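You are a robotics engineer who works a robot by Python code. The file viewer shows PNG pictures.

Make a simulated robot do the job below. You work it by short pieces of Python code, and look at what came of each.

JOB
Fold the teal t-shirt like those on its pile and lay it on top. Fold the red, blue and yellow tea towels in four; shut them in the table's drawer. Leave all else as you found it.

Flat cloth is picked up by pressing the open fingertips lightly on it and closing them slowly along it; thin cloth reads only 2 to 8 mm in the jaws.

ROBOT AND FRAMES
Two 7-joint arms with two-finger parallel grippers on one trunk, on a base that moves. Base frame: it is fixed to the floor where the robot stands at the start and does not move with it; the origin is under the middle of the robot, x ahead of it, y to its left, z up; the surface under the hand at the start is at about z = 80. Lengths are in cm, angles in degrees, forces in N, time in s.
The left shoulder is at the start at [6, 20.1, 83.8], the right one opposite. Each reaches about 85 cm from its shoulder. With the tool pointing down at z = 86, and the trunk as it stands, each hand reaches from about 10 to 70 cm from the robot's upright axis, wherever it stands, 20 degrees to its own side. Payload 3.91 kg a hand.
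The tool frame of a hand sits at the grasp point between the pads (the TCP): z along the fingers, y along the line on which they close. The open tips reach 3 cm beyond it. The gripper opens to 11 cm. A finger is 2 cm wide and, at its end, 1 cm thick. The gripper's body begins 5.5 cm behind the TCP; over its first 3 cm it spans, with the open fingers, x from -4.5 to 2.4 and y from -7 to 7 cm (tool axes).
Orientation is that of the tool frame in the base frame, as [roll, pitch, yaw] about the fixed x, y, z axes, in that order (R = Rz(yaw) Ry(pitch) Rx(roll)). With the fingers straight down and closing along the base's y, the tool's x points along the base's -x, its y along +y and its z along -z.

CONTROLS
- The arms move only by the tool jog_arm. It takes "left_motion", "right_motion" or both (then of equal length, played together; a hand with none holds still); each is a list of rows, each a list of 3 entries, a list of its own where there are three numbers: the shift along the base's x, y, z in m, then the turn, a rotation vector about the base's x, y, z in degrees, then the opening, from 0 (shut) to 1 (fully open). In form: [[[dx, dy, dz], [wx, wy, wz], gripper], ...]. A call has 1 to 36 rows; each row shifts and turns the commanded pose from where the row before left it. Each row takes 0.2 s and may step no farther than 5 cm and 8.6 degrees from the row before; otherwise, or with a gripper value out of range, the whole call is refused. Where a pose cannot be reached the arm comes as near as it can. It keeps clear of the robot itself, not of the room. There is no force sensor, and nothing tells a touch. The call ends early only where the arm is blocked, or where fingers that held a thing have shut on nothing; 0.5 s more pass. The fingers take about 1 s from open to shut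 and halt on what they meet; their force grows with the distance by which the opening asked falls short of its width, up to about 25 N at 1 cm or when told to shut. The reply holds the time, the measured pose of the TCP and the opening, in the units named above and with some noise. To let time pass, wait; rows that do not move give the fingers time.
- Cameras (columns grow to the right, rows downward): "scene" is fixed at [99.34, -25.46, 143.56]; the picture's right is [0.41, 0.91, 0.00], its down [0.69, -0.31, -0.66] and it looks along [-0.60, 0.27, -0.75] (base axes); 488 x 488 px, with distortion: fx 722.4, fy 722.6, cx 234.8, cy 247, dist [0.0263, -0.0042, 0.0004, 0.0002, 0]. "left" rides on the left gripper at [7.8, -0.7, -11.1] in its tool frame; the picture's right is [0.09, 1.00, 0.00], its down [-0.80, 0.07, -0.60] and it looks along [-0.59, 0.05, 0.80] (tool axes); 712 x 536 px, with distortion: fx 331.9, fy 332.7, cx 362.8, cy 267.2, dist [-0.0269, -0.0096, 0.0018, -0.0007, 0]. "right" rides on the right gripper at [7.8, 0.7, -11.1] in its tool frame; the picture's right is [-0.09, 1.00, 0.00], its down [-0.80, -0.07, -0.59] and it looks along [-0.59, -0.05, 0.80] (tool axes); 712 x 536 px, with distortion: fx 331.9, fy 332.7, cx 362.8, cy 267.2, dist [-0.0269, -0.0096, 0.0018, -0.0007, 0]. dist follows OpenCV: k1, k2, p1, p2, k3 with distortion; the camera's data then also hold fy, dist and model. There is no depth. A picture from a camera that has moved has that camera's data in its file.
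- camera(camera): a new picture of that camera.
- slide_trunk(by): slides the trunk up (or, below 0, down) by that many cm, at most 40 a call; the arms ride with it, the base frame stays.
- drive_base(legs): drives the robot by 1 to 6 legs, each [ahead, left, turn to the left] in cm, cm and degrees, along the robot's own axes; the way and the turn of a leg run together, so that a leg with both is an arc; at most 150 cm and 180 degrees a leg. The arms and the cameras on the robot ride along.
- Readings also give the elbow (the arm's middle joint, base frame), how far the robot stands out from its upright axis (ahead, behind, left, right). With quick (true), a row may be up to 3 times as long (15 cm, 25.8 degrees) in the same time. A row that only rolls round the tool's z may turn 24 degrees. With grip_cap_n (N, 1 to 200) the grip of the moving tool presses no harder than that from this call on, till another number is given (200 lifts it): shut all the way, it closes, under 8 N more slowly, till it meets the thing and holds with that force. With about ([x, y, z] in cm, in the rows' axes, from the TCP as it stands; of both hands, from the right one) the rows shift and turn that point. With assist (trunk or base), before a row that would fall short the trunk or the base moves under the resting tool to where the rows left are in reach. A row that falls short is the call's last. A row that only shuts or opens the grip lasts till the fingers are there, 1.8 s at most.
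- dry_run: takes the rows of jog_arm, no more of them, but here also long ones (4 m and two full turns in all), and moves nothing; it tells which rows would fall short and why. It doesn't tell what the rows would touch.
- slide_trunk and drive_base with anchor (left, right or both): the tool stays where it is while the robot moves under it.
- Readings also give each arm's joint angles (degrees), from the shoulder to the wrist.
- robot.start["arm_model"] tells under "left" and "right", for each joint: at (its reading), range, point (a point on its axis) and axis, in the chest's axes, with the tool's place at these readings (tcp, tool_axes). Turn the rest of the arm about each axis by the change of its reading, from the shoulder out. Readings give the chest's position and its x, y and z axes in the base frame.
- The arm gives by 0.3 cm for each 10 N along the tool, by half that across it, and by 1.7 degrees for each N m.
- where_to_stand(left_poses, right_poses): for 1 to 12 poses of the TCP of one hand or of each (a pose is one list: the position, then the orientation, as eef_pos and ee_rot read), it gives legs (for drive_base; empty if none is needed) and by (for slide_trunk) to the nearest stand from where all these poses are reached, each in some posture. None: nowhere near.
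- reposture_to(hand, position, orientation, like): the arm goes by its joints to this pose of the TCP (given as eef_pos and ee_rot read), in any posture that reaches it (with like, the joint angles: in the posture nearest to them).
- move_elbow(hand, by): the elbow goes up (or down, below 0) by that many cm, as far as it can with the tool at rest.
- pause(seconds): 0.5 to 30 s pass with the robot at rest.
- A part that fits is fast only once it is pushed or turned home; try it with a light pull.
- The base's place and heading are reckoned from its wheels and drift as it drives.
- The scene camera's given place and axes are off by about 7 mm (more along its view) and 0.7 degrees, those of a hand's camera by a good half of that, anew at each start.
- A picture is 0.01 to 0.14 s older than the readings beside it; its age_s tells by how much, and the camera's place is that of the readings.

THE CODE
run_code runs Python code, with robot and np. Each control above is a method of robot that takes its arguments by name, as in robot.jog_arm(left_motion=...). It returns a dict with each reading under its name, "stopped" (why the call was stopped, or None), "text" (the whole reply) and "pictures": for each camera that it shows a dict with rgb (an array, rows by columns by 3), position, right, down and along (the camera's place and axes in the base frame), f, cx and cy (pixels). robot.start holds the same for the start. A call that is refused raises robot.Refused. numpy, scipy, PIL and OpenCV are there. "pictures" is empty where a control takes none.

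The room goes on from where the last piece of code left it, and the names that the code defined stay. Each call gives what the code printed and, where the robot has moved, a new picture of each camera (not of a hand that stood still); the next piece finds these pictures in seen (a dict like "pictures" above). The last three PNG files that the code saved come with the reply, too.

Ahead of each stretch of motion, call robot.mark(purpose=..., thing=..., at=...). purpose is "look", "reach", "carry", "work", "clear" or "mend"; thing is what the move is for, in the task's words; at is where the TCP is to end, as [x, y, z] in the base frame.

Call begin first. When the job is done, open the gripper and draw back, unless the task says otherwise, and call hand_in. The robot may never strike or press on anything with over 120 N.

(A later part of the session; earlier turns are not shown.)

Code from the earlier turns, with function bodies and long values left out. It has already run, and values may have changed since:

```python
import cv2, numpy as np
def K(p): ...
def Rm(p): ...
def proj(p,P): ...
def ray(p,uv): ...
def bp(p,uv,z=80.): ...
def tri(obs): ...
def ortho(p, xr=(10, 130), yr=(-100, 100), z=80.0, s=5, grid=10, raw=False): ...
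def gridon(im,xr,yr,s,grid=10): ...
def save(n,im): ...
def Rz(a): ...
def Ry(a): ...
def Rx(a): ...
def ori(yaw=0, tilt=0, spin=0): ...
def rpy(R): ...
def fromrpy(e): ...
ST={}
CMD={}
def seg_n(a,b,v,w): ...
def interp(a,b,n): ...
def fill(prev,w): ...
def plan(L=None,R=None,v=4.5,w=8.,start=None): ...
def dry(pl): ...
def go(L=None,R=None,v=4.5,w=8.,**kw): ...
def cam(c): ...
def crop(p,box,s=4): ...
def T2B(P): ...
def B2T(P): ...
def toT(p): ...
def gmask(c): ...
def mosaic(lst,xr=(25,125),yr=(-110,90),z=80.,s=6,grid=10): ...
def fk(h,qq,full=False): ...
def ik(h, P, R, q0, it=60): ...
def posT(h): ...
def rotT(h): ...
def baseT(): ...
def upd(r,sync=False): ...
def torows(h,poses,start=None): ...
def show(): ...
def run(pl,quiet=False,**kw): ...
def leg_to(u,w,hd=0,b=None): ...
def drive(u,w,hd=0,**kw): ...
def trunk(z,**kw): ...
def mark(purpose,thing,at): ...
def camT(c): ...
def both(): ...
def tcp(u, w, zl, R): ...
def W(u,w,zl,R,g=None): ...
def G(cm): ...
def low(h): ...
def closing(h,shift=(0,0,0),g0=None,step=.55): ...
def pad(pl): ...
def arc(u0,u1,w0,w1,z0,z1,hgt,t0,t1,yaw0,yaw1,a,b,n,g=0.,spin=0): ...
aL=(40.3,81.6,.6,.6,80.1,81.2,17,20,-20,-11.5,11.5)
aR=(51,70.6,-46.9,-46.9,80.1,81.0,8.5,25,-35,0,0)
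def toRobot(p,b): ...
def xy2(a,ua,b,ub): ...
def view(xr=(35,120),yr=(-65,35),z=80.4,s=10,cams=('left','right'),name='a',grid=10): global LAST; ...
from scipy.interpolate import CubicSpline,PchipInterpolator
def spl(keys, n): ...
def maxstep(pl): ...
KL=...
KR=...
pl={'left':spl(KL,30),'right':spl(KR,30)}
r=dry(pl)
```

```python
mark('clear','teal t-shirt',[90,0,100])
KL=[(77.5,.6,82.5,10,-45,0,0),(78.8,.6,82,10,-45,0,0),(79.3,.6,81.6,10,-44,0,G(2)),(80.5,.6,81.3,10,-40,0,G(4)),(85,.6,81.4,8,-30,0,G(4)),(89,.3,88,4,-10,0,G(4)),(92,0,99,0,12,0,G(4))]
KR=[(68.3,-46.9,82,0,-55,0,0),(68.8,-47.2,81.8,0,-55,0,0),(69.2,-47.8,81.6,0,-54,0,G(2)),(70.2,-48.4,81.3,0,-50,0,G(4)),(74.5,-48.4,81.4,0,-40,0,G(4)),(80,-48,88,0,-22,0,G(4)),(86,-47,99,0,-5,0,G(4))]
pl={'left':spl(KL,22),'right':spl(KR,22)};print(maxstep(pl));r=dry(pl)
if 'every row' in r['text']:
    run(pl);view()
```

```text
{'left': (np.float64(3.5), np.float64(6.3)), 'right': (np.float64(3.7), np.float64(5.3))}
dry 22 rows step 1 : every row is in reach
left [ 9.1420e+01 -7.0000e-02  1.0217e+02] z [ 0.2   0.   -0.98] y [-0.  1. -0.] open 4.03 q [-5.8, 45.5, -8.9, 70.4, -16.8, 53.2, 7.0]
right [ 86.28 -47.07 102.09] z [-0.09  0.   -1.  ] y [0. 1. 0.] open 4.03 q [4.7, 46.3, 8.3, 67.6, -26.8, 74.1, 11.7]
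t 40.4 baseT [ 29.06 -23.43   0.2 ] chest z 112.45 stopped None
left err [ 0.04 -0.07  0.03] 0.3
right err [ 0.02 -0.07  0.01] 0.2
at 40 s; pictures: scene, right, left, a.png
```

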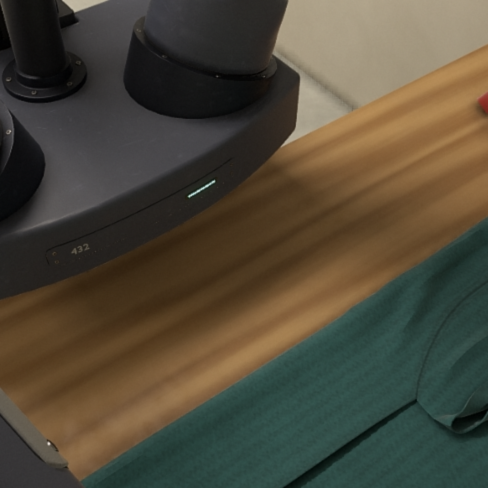

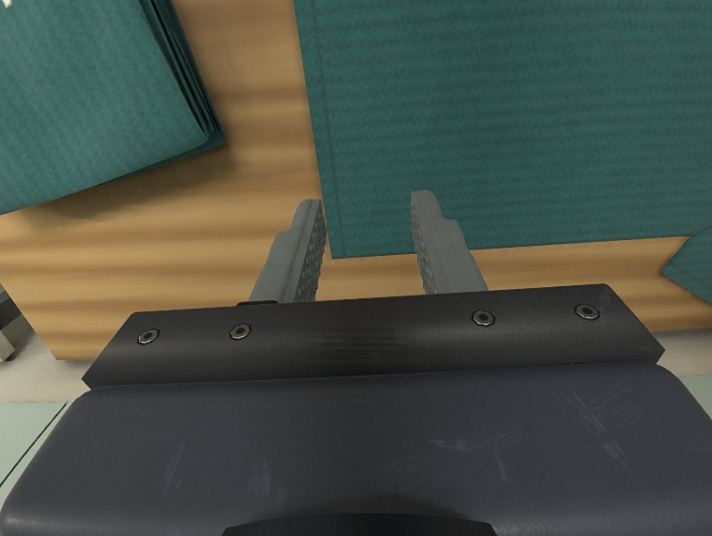

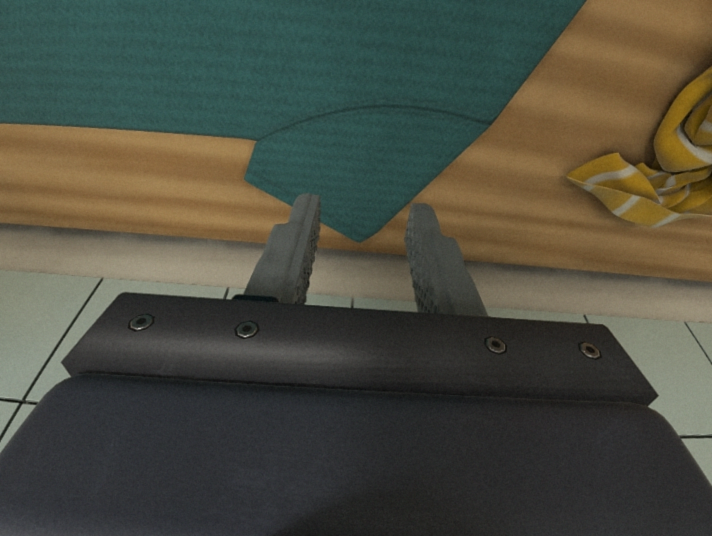

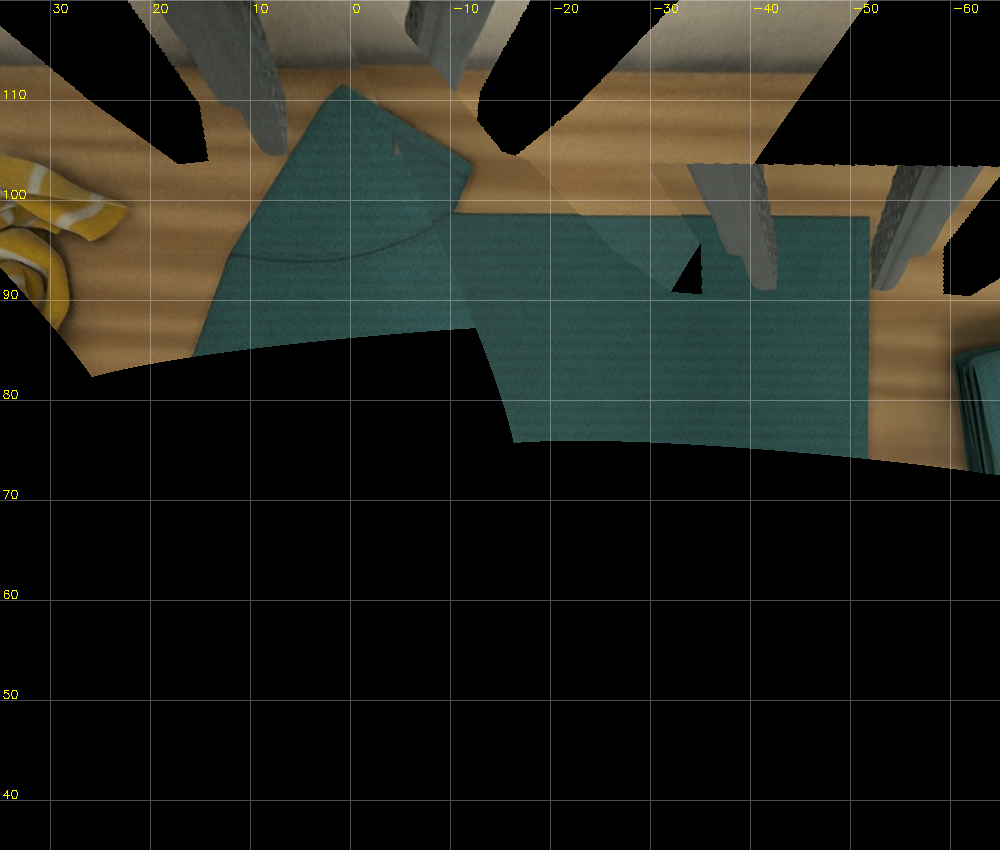

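```python
mark('reach','teal t-shirt',[107,0,83])
RL=ori(11.5,33);RR=ori(0,0)
pl=plan([W(108.7,0,84,RL,G(3.6)),W(108.7,0,81,RL),W(108.7,0,79.9,RL)],[W(96.7,-48.7,84,RR,G(3.6)),W(96.7,-48.7,81,RR),W(96.7,-48.7,79.9,RR)],v=[4,2,.6]);r=dry(pl)
if 'every row' in r['text']:
    run(pl);print(low('left'),low('right'))
```

```text
dry 10 rows step 1 : every row is in reach
left [107.19  -0.33  83.2 ] z [ 0.54  0.11 -0.84] y [-0.2   0.98 -0.  ] open 3.6 q [-0.4, 85.1, -16.5, 32.9, -17.7, 29.8, 22.4]
right [ 96.73 -48.81  83.2 ] z [-0. -0. -1.] y [ 0.  1. -0.] open 3.6 q [9.1, 80.5, 5.8, 31.8, -28.0, 67.3, 3.0]
t 43.6 baseT [ 29.06 -23.43   0.2 ] chest z 112.46 stopped None
left err [ 0.09 -0.    0.24] 0.3
right err [ 0.03 -0.11  0.3 ] 0.3
80.14 80.2
at 44 s; pictures: scene, right, left
```

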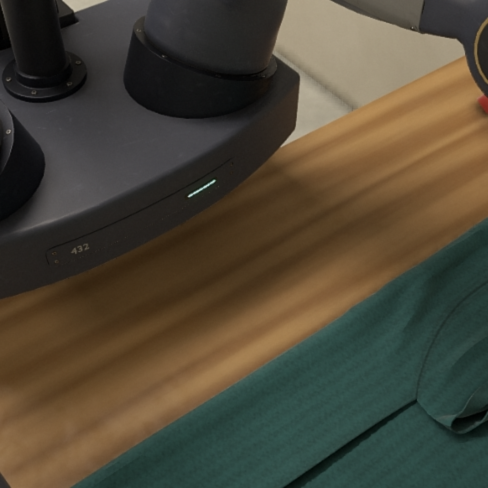

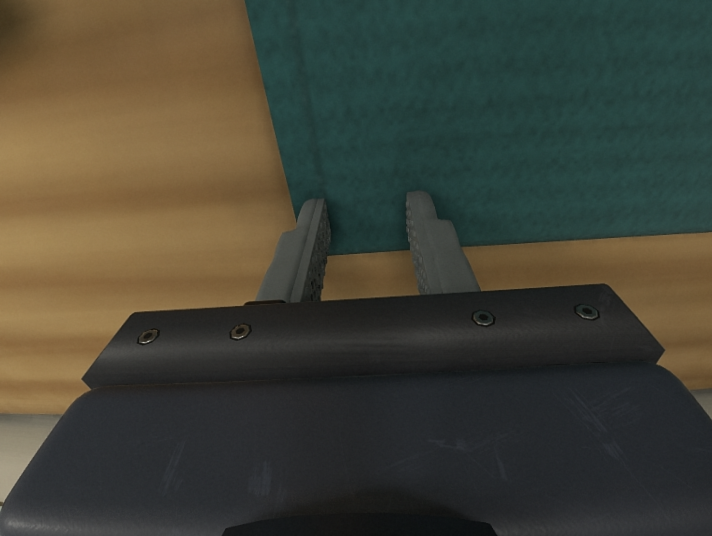

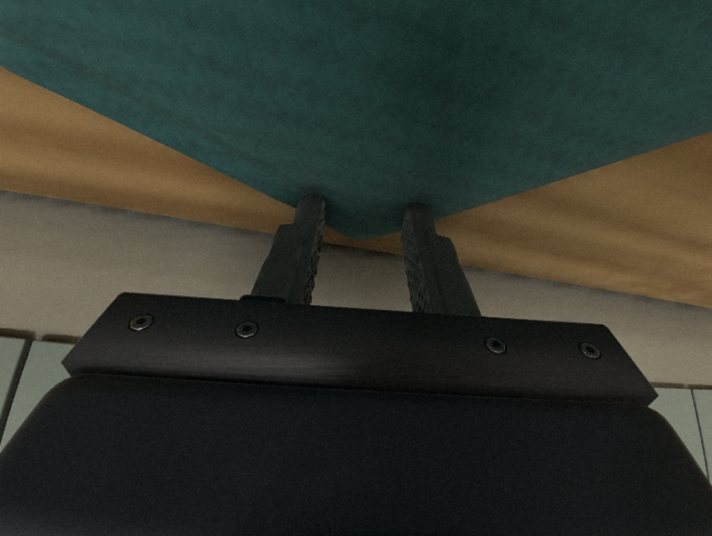

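```python
run(pad({'left':closing('left'),'right':closing('right',(0,.9,0))}))
if ST['left_opening']>.15 and ST['right_opening']>.15:
    mark('work','teal t-shirt',[69,0,88])
    KL=[(108.7,0,79.9,11.5,33,0,0),(105.5,0,88,9,36,0,0),(98,0,95,5,39,0,0),(88,0,97.5,0,42,0,0),(78,0,94,-4,46,0,0),(71,0,85.5,-8,50,0,0)]
    KR=[(96.7,-47.8,79.9,0,0,0,0),(95.3,-47.8,83.6,0,10,0,0),(92,-47.8,86.7,0,20,0,0),(88,-47.8,87.7,0,30,0,0),(84,-47.8,86.4,0,41,0,0),(81.3,-47.8,84,0,52,0,0)]
    pl={'left':spl(KL,22),'right':spl(KR,22)};print(maxstep(pl));r=dry(pl)
    if 'every row' in r['text']:
        run(pl);view()
```

```text
left [107.15  -0.36  83.2 ] z [ 0.54  0.11 -0.83] y [-0.2   0.98 -0.  ] open 0.32 q [-0.5, 84.8, -16.7, 33.7, -17.8, 29.1, 22.5]
right [ 96.78 -47.91  83.22] z [ 0.  0. -1.] y [0. 1. 0.] open 0.24 q [8.4, 80.4, 5.8, 32.6, -27.9, 66.7, 3.8]
t 45.5 baseT [ 29.06 -23.43   0.2 ] chest z 112.46 stopped None
left err [ 0.05 -0.04  0.24] 0.5
right err [ 0.08 -0.11  0.32] 0.2
{'left': (np.float64(2.8), np.float64(1.4)), 'right': (np.float64(1.2), np.float64(2.5))}
dry 22 rows step 1 : every row is in reach
left [68.82  0.39 88.21] z [ 0.76 -0.1  -0.64] y [ 0.14  0.99 -0.  ] open 0.32 q [-12.2, 60.5, -39.6, 140.6, -22.7, -71.4, 8.1]
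right [ 78.88 -47.83  86.65] z [ 0.79 -0.   -0.62] y [0. 1. 0.] open 0.21 q [-22.8, 68.7, -46.2, 123.2, -14.4, -57.6, 27.0]
t 51.2 baseT [ 29.06 -23.43   0.2 ] chest z 112.49 stopped None
left err [0.09 0.07 0.02] 0.2
right err [-0.05 -0.03  0.02] 0.3
at 52 s; pictures: scene, right, left, a.png
```

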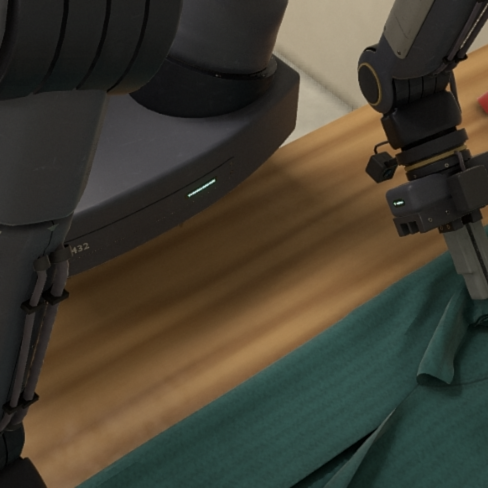

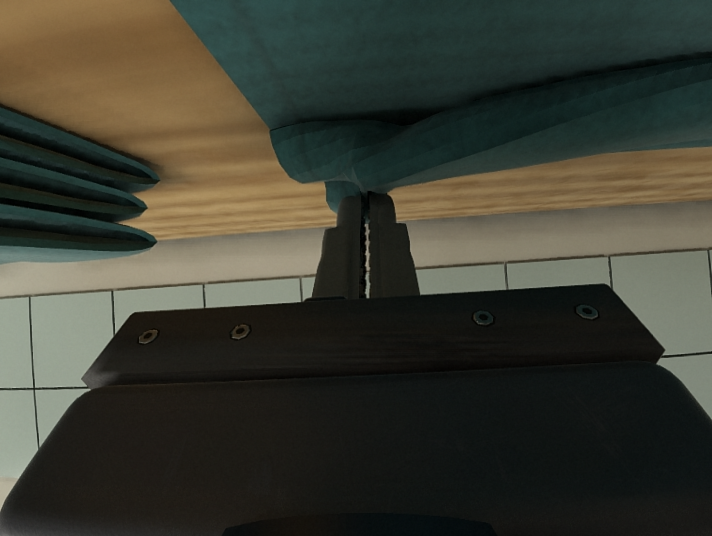

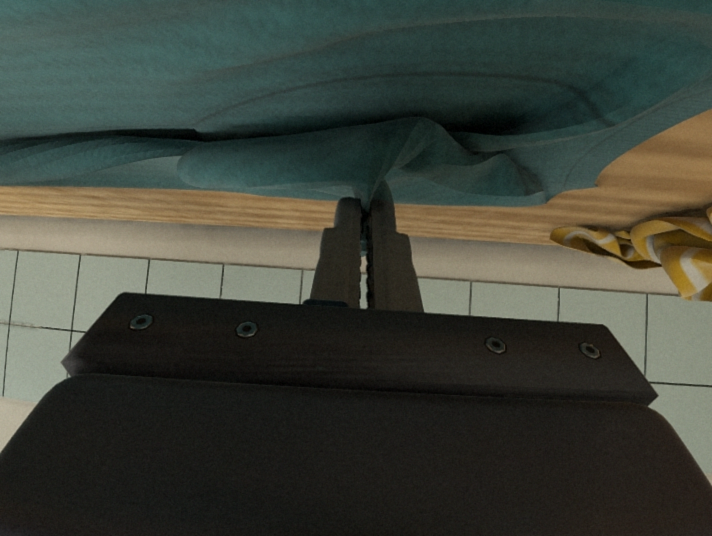

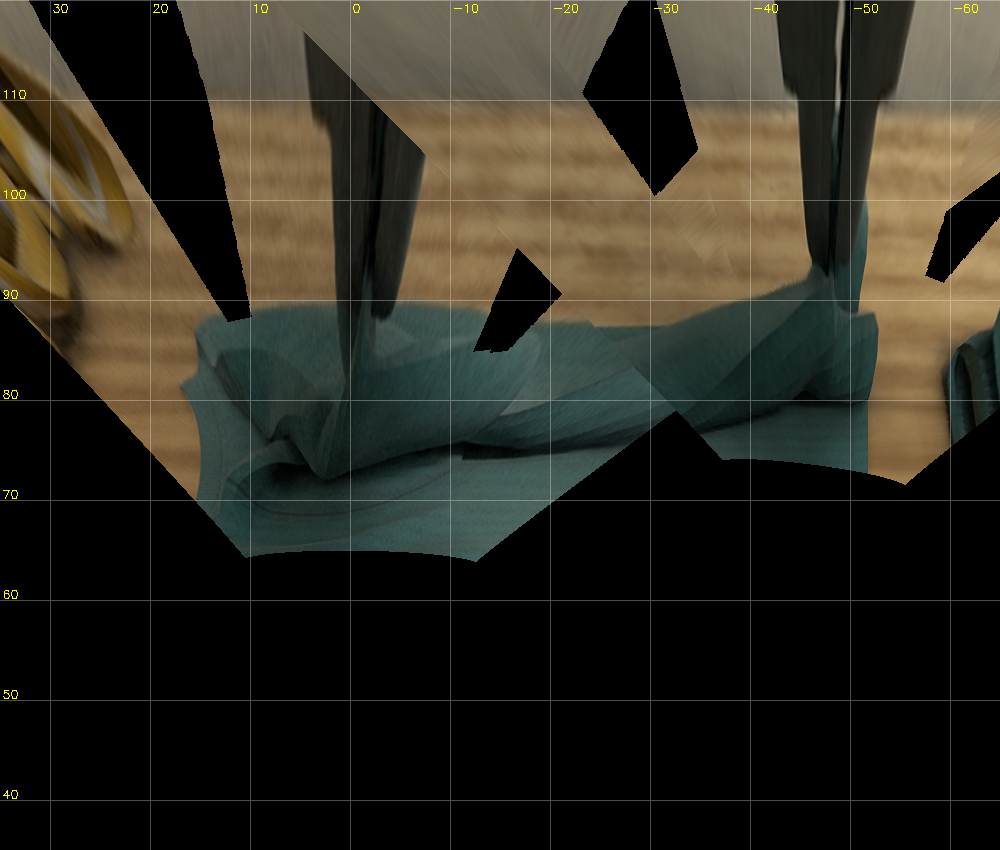

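```python
KL=[(71,0,85.5,-8,50,0,0),(69,0,83.8,-8,50,0,0),(67.6,0,82.8,-8,47,0,G(2)),(65.8,0,82,-8,43,0,G(4)),(62,0,81.8,-6,33,0,G(4)),(60,0,88,-3,15,0,G(4)),(62,0,104,0,0,0,G(4))]
KR=[(81.3,-47.8,84,0,52,0,0),(80.2,-48.0,83,0,53,0,0),(79.3,-48.6,82.2,0,52,0,G(2)),(77.8,-49.1,81.4,0,48,0,G(4)),(73.5,-49.1,81.3,0,38,0,G(4)),(68,-47,88,0,18,0,G(4)),(62,-42,104,0,0,0,G(4))]
pl={'left':spl(KL,26),'right':spl(KR,26)};print(maxstep(pl));r=dry(pl)
if 'every row' in r['text']:
    mark('clear','teal t-shirt',[62,0,107])
    run(pl);view(xr=(45,105),s=12,z=80.8)
```

```text
{'left': (np.float64(4.7), np.float64(4.6)), 'right': (np.float64(4.9), np.float64(5.1))}
dry 26 rows step 1 : left hand would fall short: row 15, 16, 17, 18, 19, 20, 21 (row 15: the arm would meet the robot's body; short by 0.9 cm and 2.0 degrees; another posture of the arm reaches the last pose; with assist the robot looks for a place from which the rows are in reach)
at 52 s; pictures: scene
```

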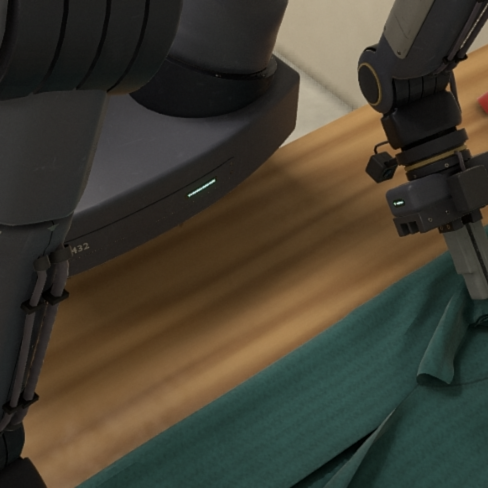

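```python
KL=[(71,0,85.5,-8,50,0,0),(69,0,83.8,-8,48,0,0),(67.6,0,82.8,-8,42,0,G(2)),(65.8,0,82,-8,32,0,G(4)),(62,0,81.8,-6,14,0,G(4)),(61,0,88,-3,3,0,G(4)),(62,0,104,0,0,0,G(4))]
pl={'left':spl(KL,26),'right':spl(KR,26)};print(maxstep(pl));r=dry(pl)
if 'every row' in r['text']:
    mark('clear','teal t-shirt',[62,0,107])
    run(pl);view(xr=(45,105),s=12,z=80.8)
```

```text
{'left': (np.float64(4.7), np.float64(4.7)), 'right': (np.float64(4.9), np.float64(5.1))}
dry 26 rows step 1 : every row is in reach
left [6.203e+01 6.000e-02 1.070e+02] z [ 0. -0. -1.] y [ 0.  1. -0.] open 4.09 q [-19.8, 3.6, -15.5, 122.8, -22.8, 57.2, 17.1]
right [ 62.01 -42.06 107.09] z [ 0.  0. -1.] y [0.01 1.   0.  ] open 4.09 q [-13.1, 6.1, 0.1, 123.1, -23.2, 57.7, 27.3]
t 58.4 baseT [ 29.06 -23.43   0.2 ] chest z 112.4 stopped None
left err [0.03 0.06 0.  ] 0.1
right err [ 0.01 -0.06  0.09] 0.3
at 58 s; pictures: scene, right, left, a.png
```

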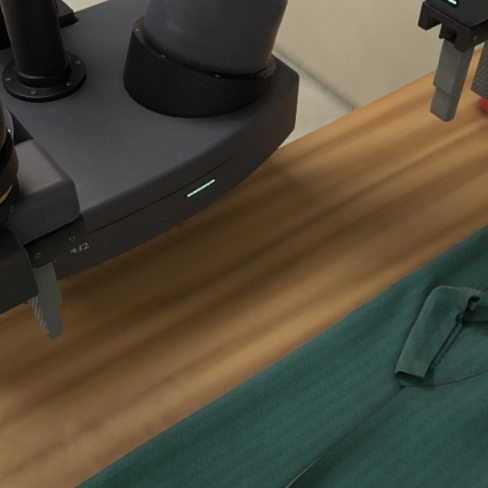

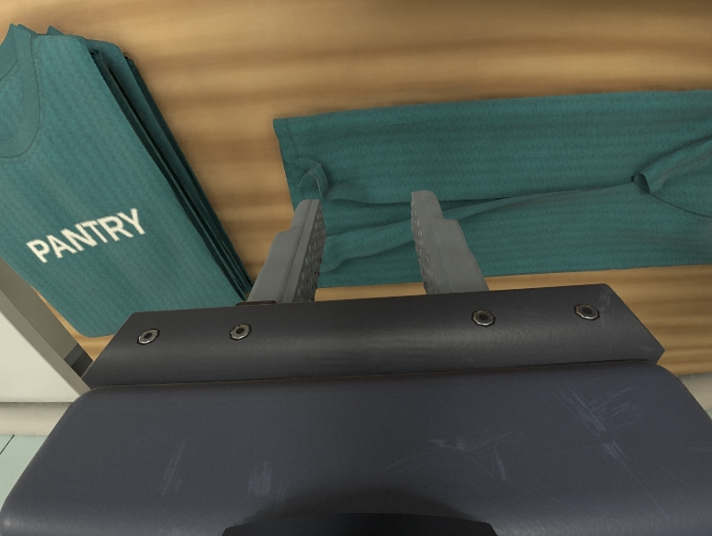

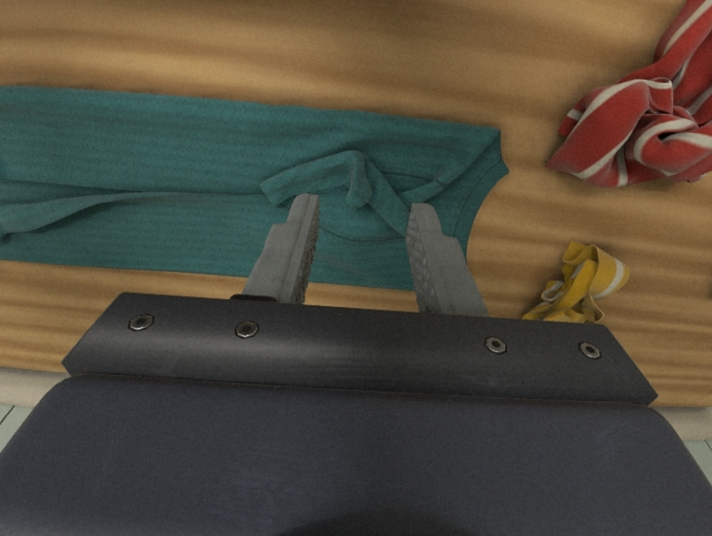

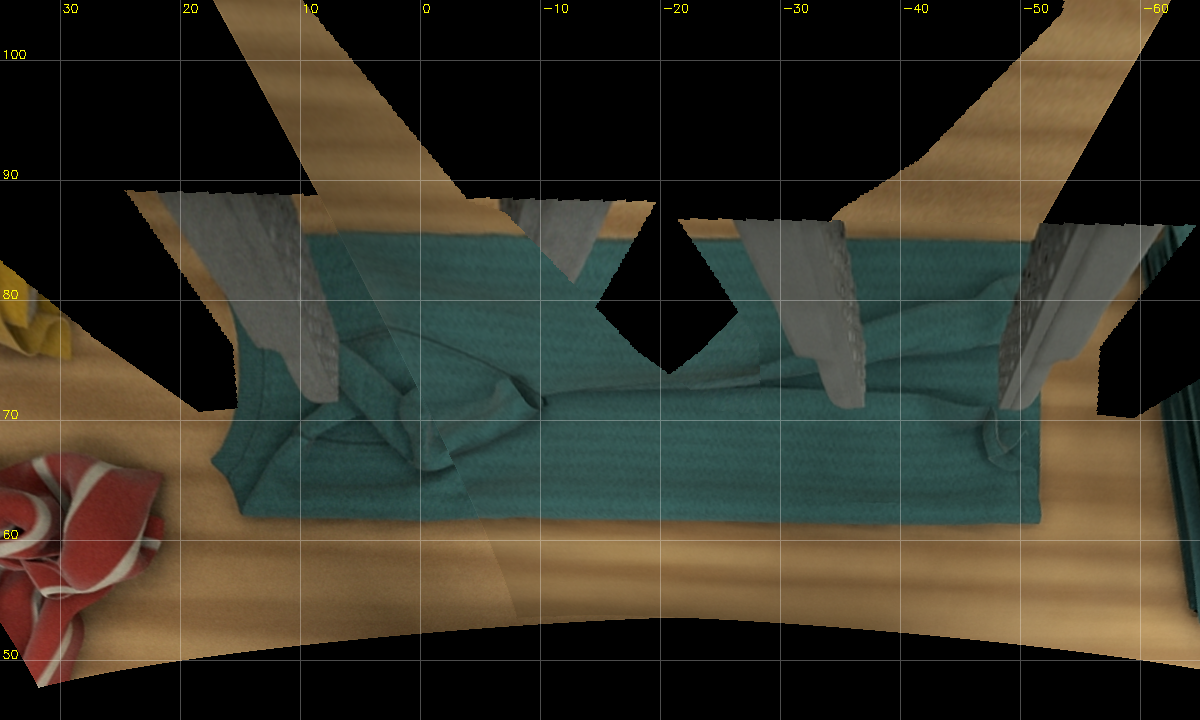

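```python
def rel(p,b,cz=None):
    c=baseT();Rr=Rz(c[2]-b[2]);dz=0 if cz is None else ST['chest position'][2]-cz
    return [Rr@(np.array(p[0])-[b[0],b[1],0])+[c[0],c[1],dz],Rr@p[1],p[2] if p[2] is not None else 0.3]
def dry_at(items,cz=None):
    # items: list of (base, left pose, right pose)
    pl={}
    if items[0][1] is not None: pl['left']=[rel(l,b,cz) for b,l,r in items]
    if items[0][2] is not None: pl['right']=[rel(r,b,cz) for b,l,r in items]
    return dry(pl)
def pair(w,zl,t,un=64.9,uf=82.8,yaw=90): return W(un,w,zl,ori(yaw,t),0),W(uf,w,zl,ori(yaw,t),0)
for b0,dw in[((27,14,0),-44),((24,10,25),-44),((22,18,25),-44),((20,14,40),-44)]:
    b1=(b0[0],b0[1]+dw,b0[2]);print(b0)
    dry_at([(b0,*pair(12.8,95,-25,60,86)),(b0,*pair(12.8,80,-38)),(b0,*pair(9,91,-25)),(b0,*pair(5,99,-10)),(b1,*pair(-42,93,15)),(b1,*pair(-45,83.5,45))])
```

```text
(27, 14, 0)
dry 6 rows step 1 : every row is in reach
(24, 10, 25)
dry 6 rows step 1 : left hand would fall short: row 6 (row 6: the arm is stretched; short by 1.6 cm and 4.0 degrees; no clear posture reaches the last pose from here; it does with the base 0.0 cm ahead and -10.0 to the left; with assist the robot looks for a place from which the rows are in reach)
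(22, 18, 25)
dry 6 rows step 1 : left hand would fall short: row 6 (row 6: joint 4 at its end (1 is at the shoulder); short by 8.5 cm and 24.0 degrees; no clear posture reaches the last pose from here; it does with the base 0.0 cm ahead and -20.0 to the left; with assist the robot looks for a place from which the rows are in reach)
(20, 14, 40)
dry 6 rows step 1 : left hand would fall short: row 5, 6 (row 5: the arm is stretched; short by 0.7 cm and 2.0 degrees; no clear posture reaches the last pose from here; it does with the base -31.8 cm ahead and -31.8 to the left; with assist the robot looks for a place from which the rows are in reach)
right hand would fall short: row 6 (row 6: the arm would meet the other arm; short by 0.7 cm and 2.0 degrees; another posture of the arm reaches the last pose; with assist the robot looks for a place from which the rows are in reach)
at 58 s; pictures: scene
```

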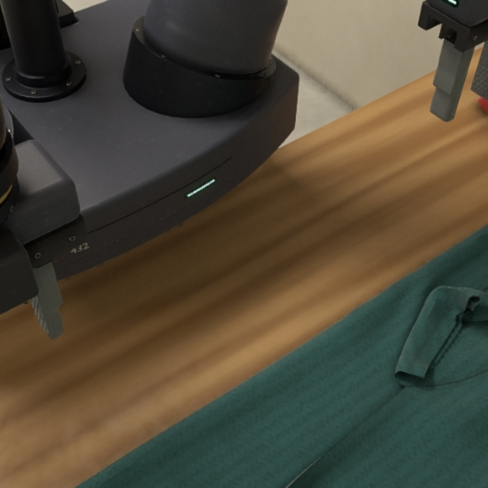

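```python
mark('reach','teal t-shirt',[64,14.5,83])
drive(27,14,0)
view(xr=(35,115),yr=(-25,85),s=10,z=80.4,name='b')
RS=ori(90,-36)
pl=plan([W(60,22,98,ori(45,-15),G(4)),W(63.9,12.6,86,RS)],[W(82,3,98,ori(45,-15),G(4)),W(83.8,12.6,86,RS)],v=4);r=dry(pl)
if 'every row' in r['text']:
    run(pl)
    LAST=dict(both())
    save('a',np.hstack([ortho(toT(LAST['left']),(55,95),(-5,25),80.4,18,5),ortho(toT(LAST['right']),(55,95),(-5,25),80.4,18,5)]))
```

```text
left [ 60.02  37.84 106.94] z [ 0. -0. -1.] y [0.01 1.   0.  ] open 4.09 q [-19.7, 3.7, -15.5, 122.9, -22.8, 57.1, 17.1]
right [ 59.73  -4.32 107.08] z [ 0.  0. -1.] y [0.01 1.   0.  ] open 4.09 q [-13.1, 6.1, 0.1, 123.1, -23.2, 57.7, 27.3]
t 61.1 baseT [26.95 14.9  -0.5 ] chest z 112.4 stopped None
dry 14 rows step 1 : every row is in reach
left [63.94 14.4  89.05] z [-0.   -0.59 -0.81] y [-1.  0.  0.] open 4.09 q [1.0, 51.3, 12.9, 119.5, 37.8, 9.8, 59.7]
right [83.77 14.44 89.  ] z [-0.   -0.59 -0.81] y [-1. -0.  0.] open 4.09 q [-28.0, 85.9, 1.9, 43.1, -48.6, 87.9, -42.7]
t 64.8 baseT [26.95 14.9  -0.5 ] chest z 112.4 stopped None
left err [0.04 0.04 0.04] 0.2
right err [-0.03  0.08 -0.01] 0.1
at 65 s; pictures: scene, right, left, b.png, a.png
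```

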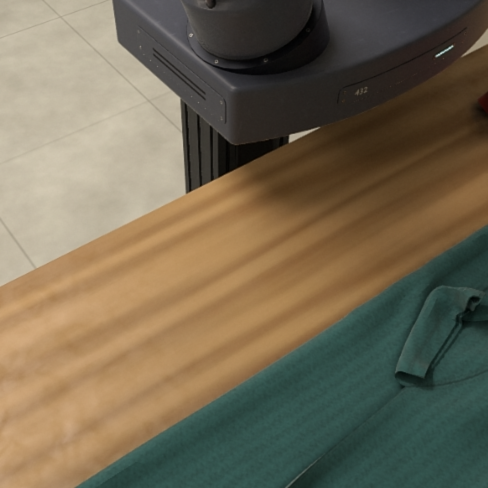

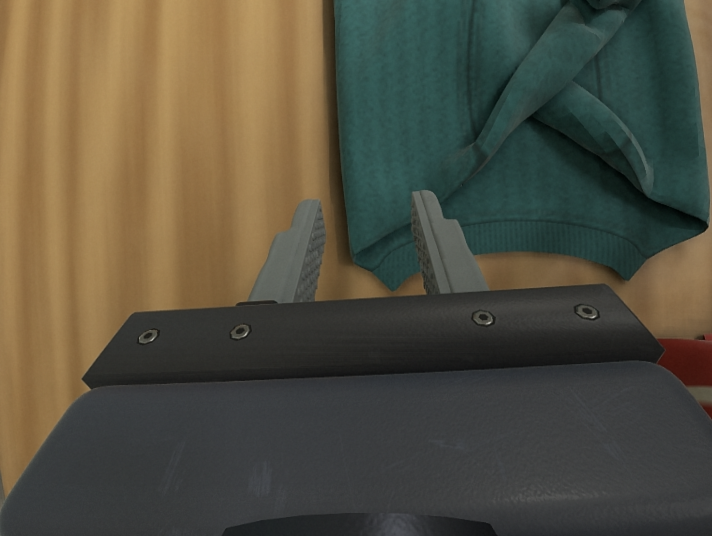

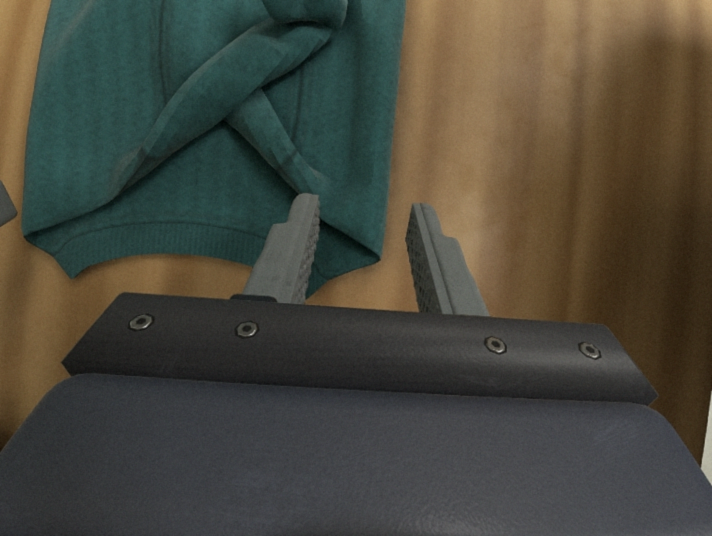

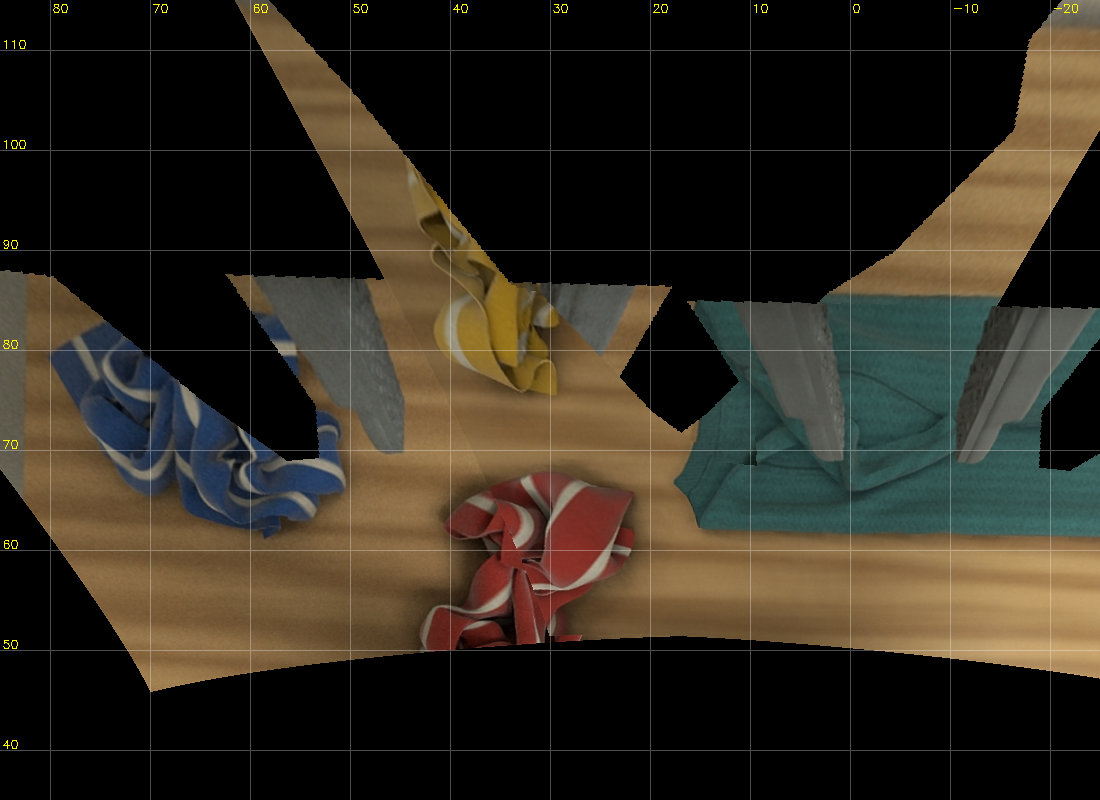

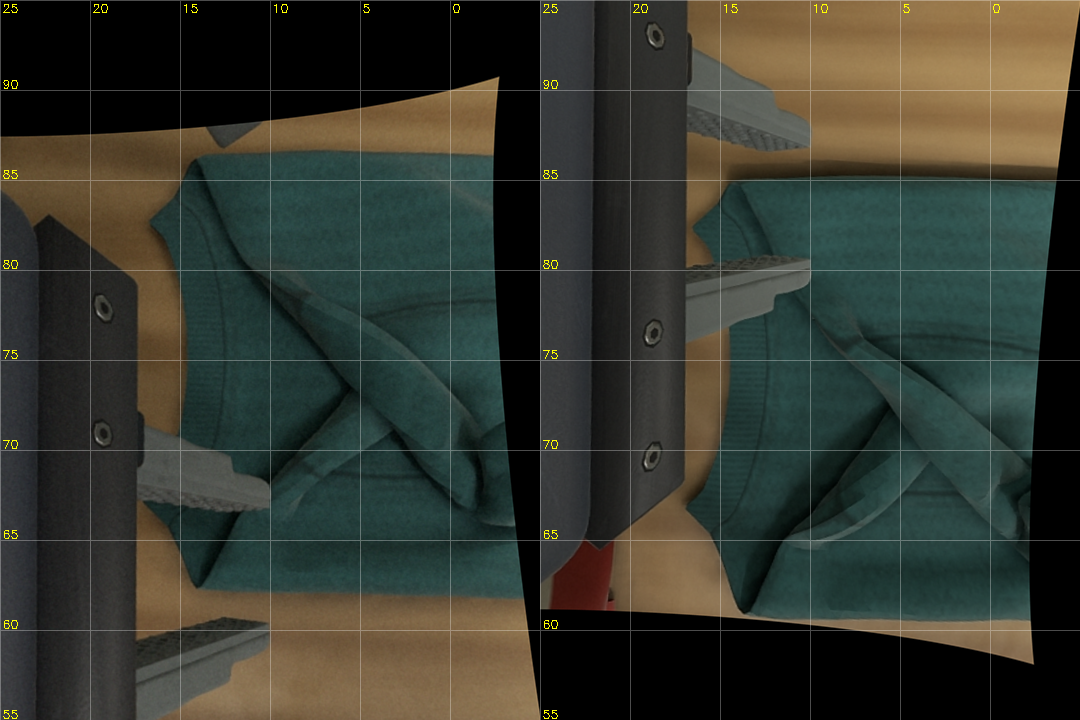

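```python
mark('mend','teal t-shirt',[71,0,84])
dw=baseT()[1]+23.3
pl=plan([W(62,20,94,ori(70,-34)),W(66,0+dw,93,ori(0,-35),G(4.5))],[W(83,8,94,ori(70,-34)),W(75,-48.5+dw,93,ori(0,-35),G(4.5))],v=4);r=dry(pl)
if 'every row' in r['text']:
    run(pl,quiet=True); drive(28,-23.3,0)
    LAST=dict(both())
    save('a',np.hstack([ortho(toT(LAST['left']),(55,92),(-15,18),81.5,18,5),ortho(toT(LAST['right']),(55,92),(-58,-28),81,18,5)]))
```

```text
dry 12 rows step 1 : every row is in reach
left [68.92  0.51 96.16] z [-0.57 -0.01 -0.82] y [-0.01  1.   -0.  ] open 4.41 q [2.3, 45.9, -2.2, 88.3, -17.3, 81.6, 10.1]
right [ 78.26 -47.87  96.08] z [-0.57 -0.   -0.82] y [-0.01  1.    0.  ] open 4.38 q [2.9, 58.3, -2.7, 61.8, -17.2, 94.6, 5.0]
t 70.2 baseT [ 27.89 -23.52   0.2 ] chest z 112.46 stopped None
at 70 s; pictures: scene, right, left, a.png
```

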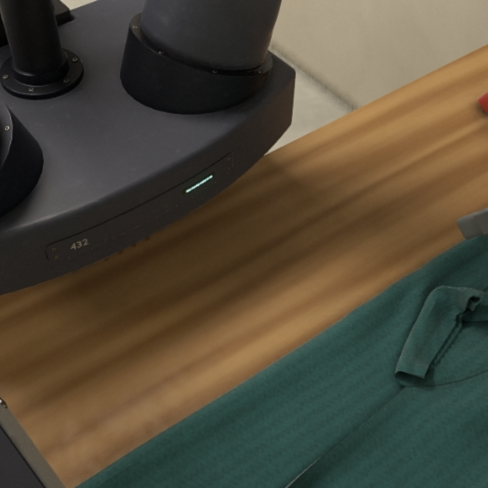

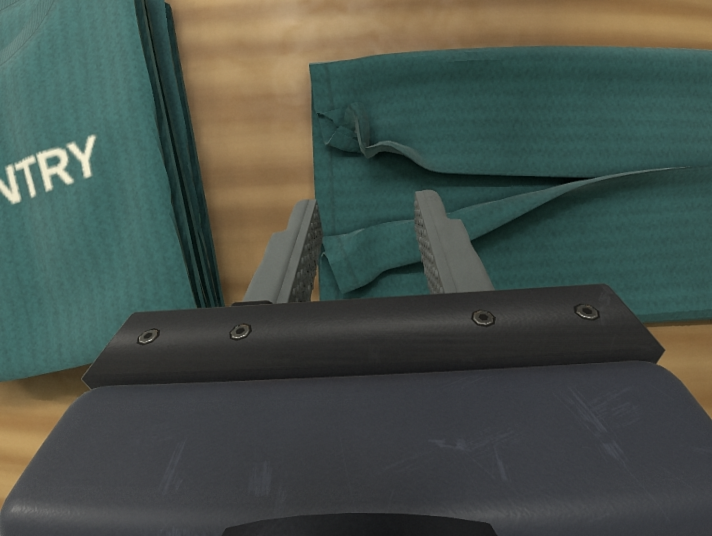

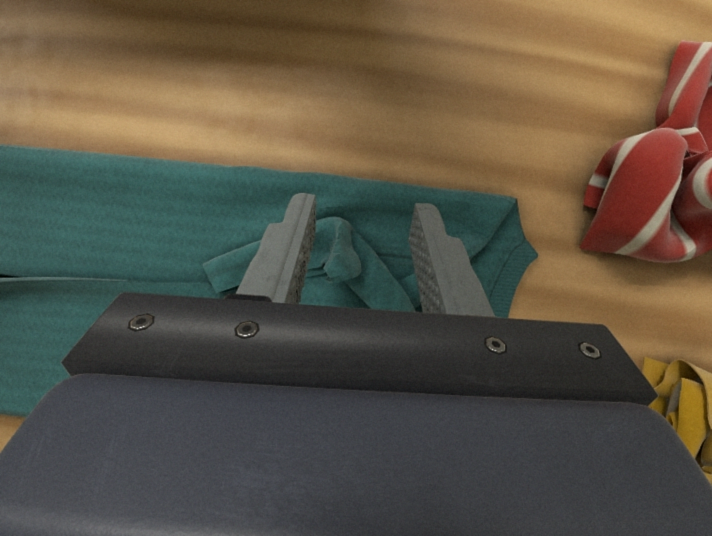

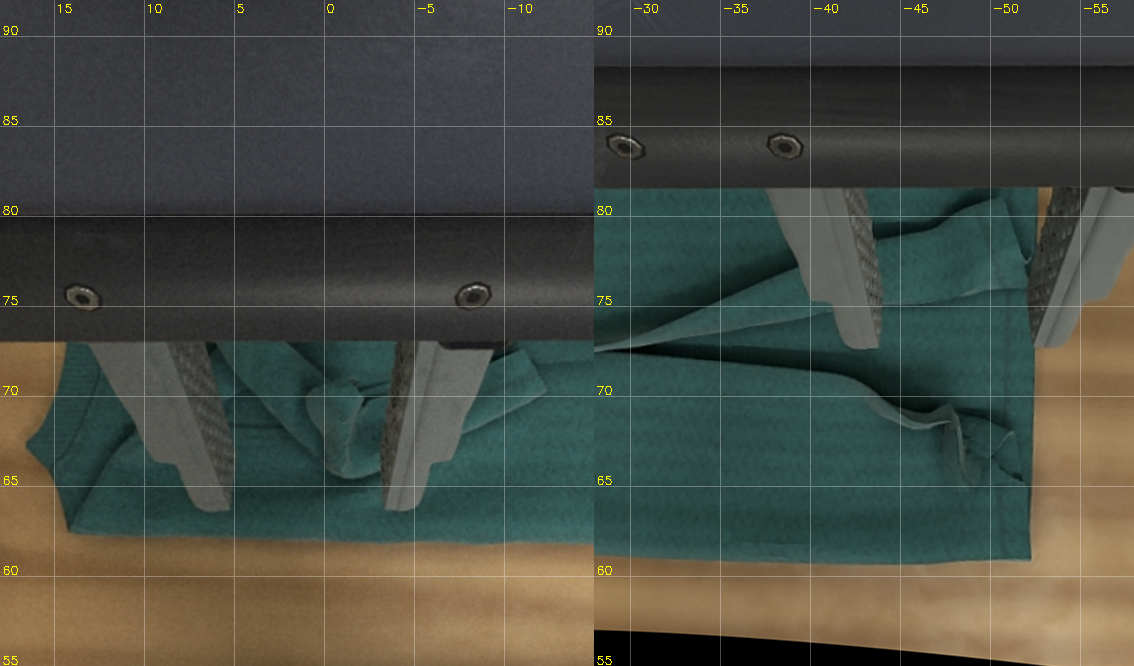

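```python
RB=ori(0,-35)
go([W(68.8,-.8,84,RB,G(4.5)),W(68.8,-.8,81.2,RB)],[W(78.3,-50.2,84,RB,G(5)),W(78.3,-50.2,80.65,RB)],v=[3.5,1.5],quiet=True)
run(pad({'left':closing('left',step=.6),'right':closing('right',(0,0.5,0),step=.7)}))
```

```text
left [70.53 -0.8  84.25] z [-0.58  0.   -0.82] y [ 0.  1. -0.] open 0.59 q [4.8, 63.1, -3.6, 80.8, -18.6, 71.5, 10.2]
right [ 80.03 -49.79  83.65] z [-0.58  0.   -0.82] y [ 0.  1. -0.] open 0.8 q [8.4, 75.0, -4.3, 49.6, -18.2, 88.8, 1.9]
t 90.1 baseT [ 27.89 -23.52   0.2 ] chest z 112.46 stopped None
left err [ 0.01 -0.    0.02] 0.3
right err [ 0.01 -0.09 -0.03] 0.3
at 91 s; pictures: scene, right, left
```

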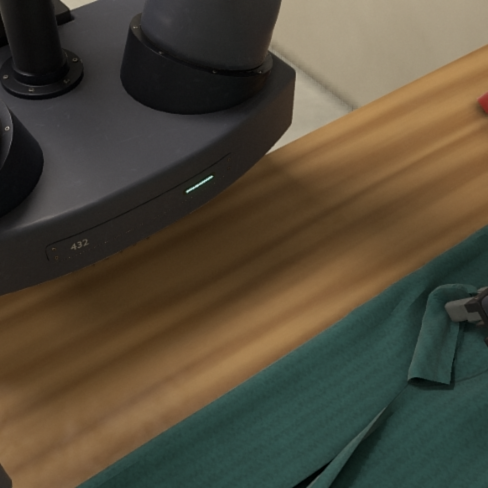

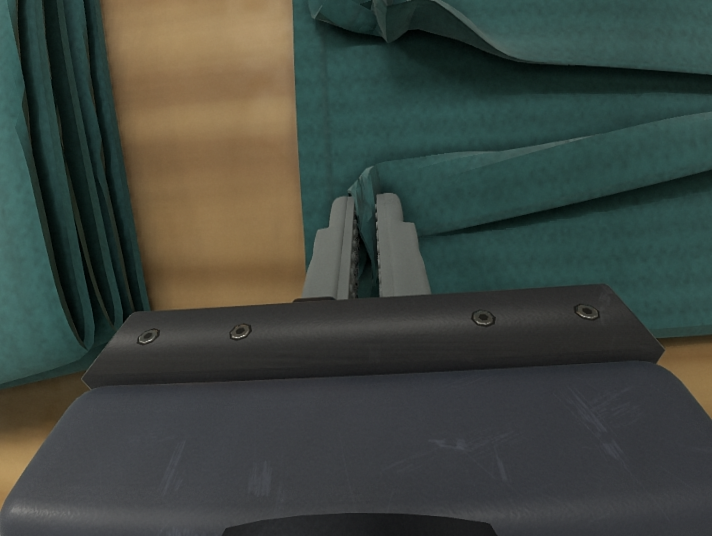

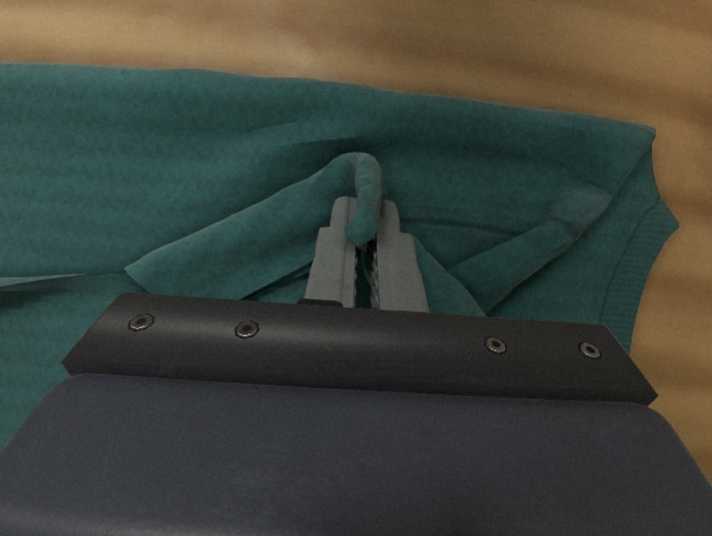

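```python
KL=[(68.8,-.8,81.2,0,-35,0,0),(70,-.6,87,0,-28,0,0),(76,0,94,0,-15,0,0)]
KR=[(78.3,-49.7,80.65,0,-35,0,0),(79,-49.7,83.3,0,-28,0,0),(81.5,-49.7,86,0,-15,0,0)]
pl={'left':spl(KL,9),'right':spl(KR,9)};run(pl)
```

```text
left [ 7.678e+01 -4.000e-02  9.722e+01] z [-0.26 -0.   -0.97] y [-0.  1. -0.] open 0.59 q [-0.1, 43.5, -2.4, 84.3, -19.6, 68.6, 10.4]
right [ 82.32 -49.77  89.16] z [-0.26  0.   -0.97] y [0. 1. 0.] open 0.7 q [6.0, 58.2, -3.4, 68.7, -19.8, 67.1, 4.8]
t 95.6 baseT [ 27.89 -23.52   0.2 ] chest z 112.46 stopped None
left err [-0.   -0.04  0.06] 0.1
right err [ 0.04 -0.07  0.  ] 0.2
at 96 s; pictures: scene, right, left
```

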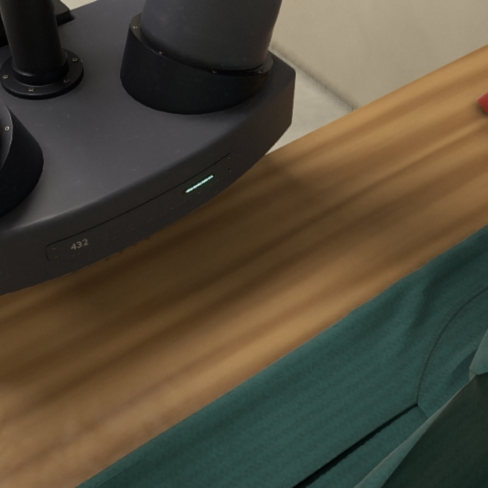

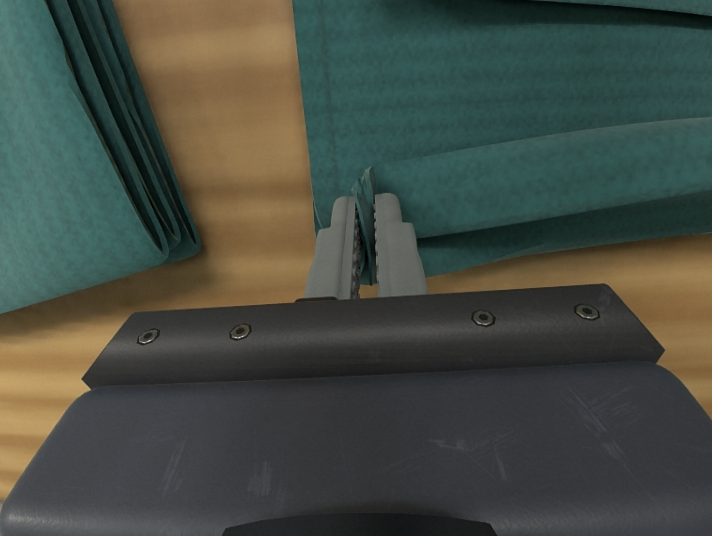

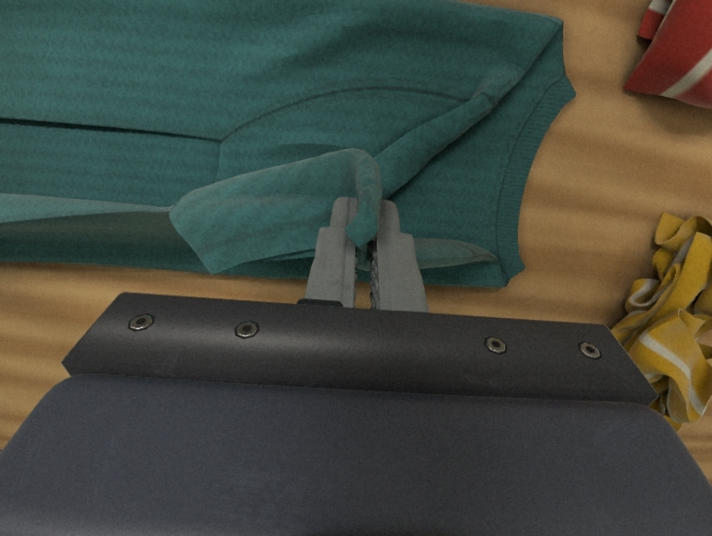

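```python
KL=[(76,0,94,0,-15,0,0),(84,0,96.3,0,-8,0,0),(92,0,95,0,0,0,0),(93,0,91.5,0,0,0,0),(86.5,0,91,0,-3,0,0),(79.5,-.4,87.5,0,-8,0,0),(75.6,-.6,82.3,0,-12,0,0)]
KR=[(81.5,-49.7,86,0,-15,0,0),(85,-49.7,86.5,0,-12,0,0),(89,-49.7,85.2,0,-10,0,0),(89.8,-49.7,83.5,0,-10,0,0),(87.3,-49.7,83.5,0,-12,0,0),(85.2,-49.7,82.6,0,-15,0,0),(84,-49.7,81.5,0,-18,0,0)]
pl={'left':spl(KL,26),'right':spl(KR,26)};print(maxstep(pl));r=dry(pl)
if 'every row' in r['text']:
    run(pl);LAST=dict(both())
    save('a',np.hstack([ortho(toT(LAST['left']),(60,100),(-20,22),80.8,15,5),ortho(toT(LAST['right']),(60,100),(-58,-22),80.8,15,5)]))
```

```text
{'left': (np.float64(2.2), np.float64(2.4)), 'right': (np.float64(1.1), np.float64(0.8))}
dry 26 rows step 1 : every row is in reach
left [76.18 -0.54 85.52] z [-0.2   0.   -0.98] y [-0.  1.  0.] open 0.59 q [3.0, 55.0, -4.0, 88.3, -23.4, 49.4, 13.7]
right [ 84.95 -49.8   84.6 ] z [-0.31  0.   -0.95] y [0. 1. 0.] open 0.7 q [7.4, 69.6, -3.8, 54.2, -18.9, 72.9, 2.7]
t 102.1 baseT [ 27.89 -23.52   0.2 ] chest z 112.51 stopped None
left err [-0.05  0.06  0.08] 0.4
right err [ 0.02 -0.1  -0.06] 0.3
at 103 s; pictures: scene, right, left, a.png
```

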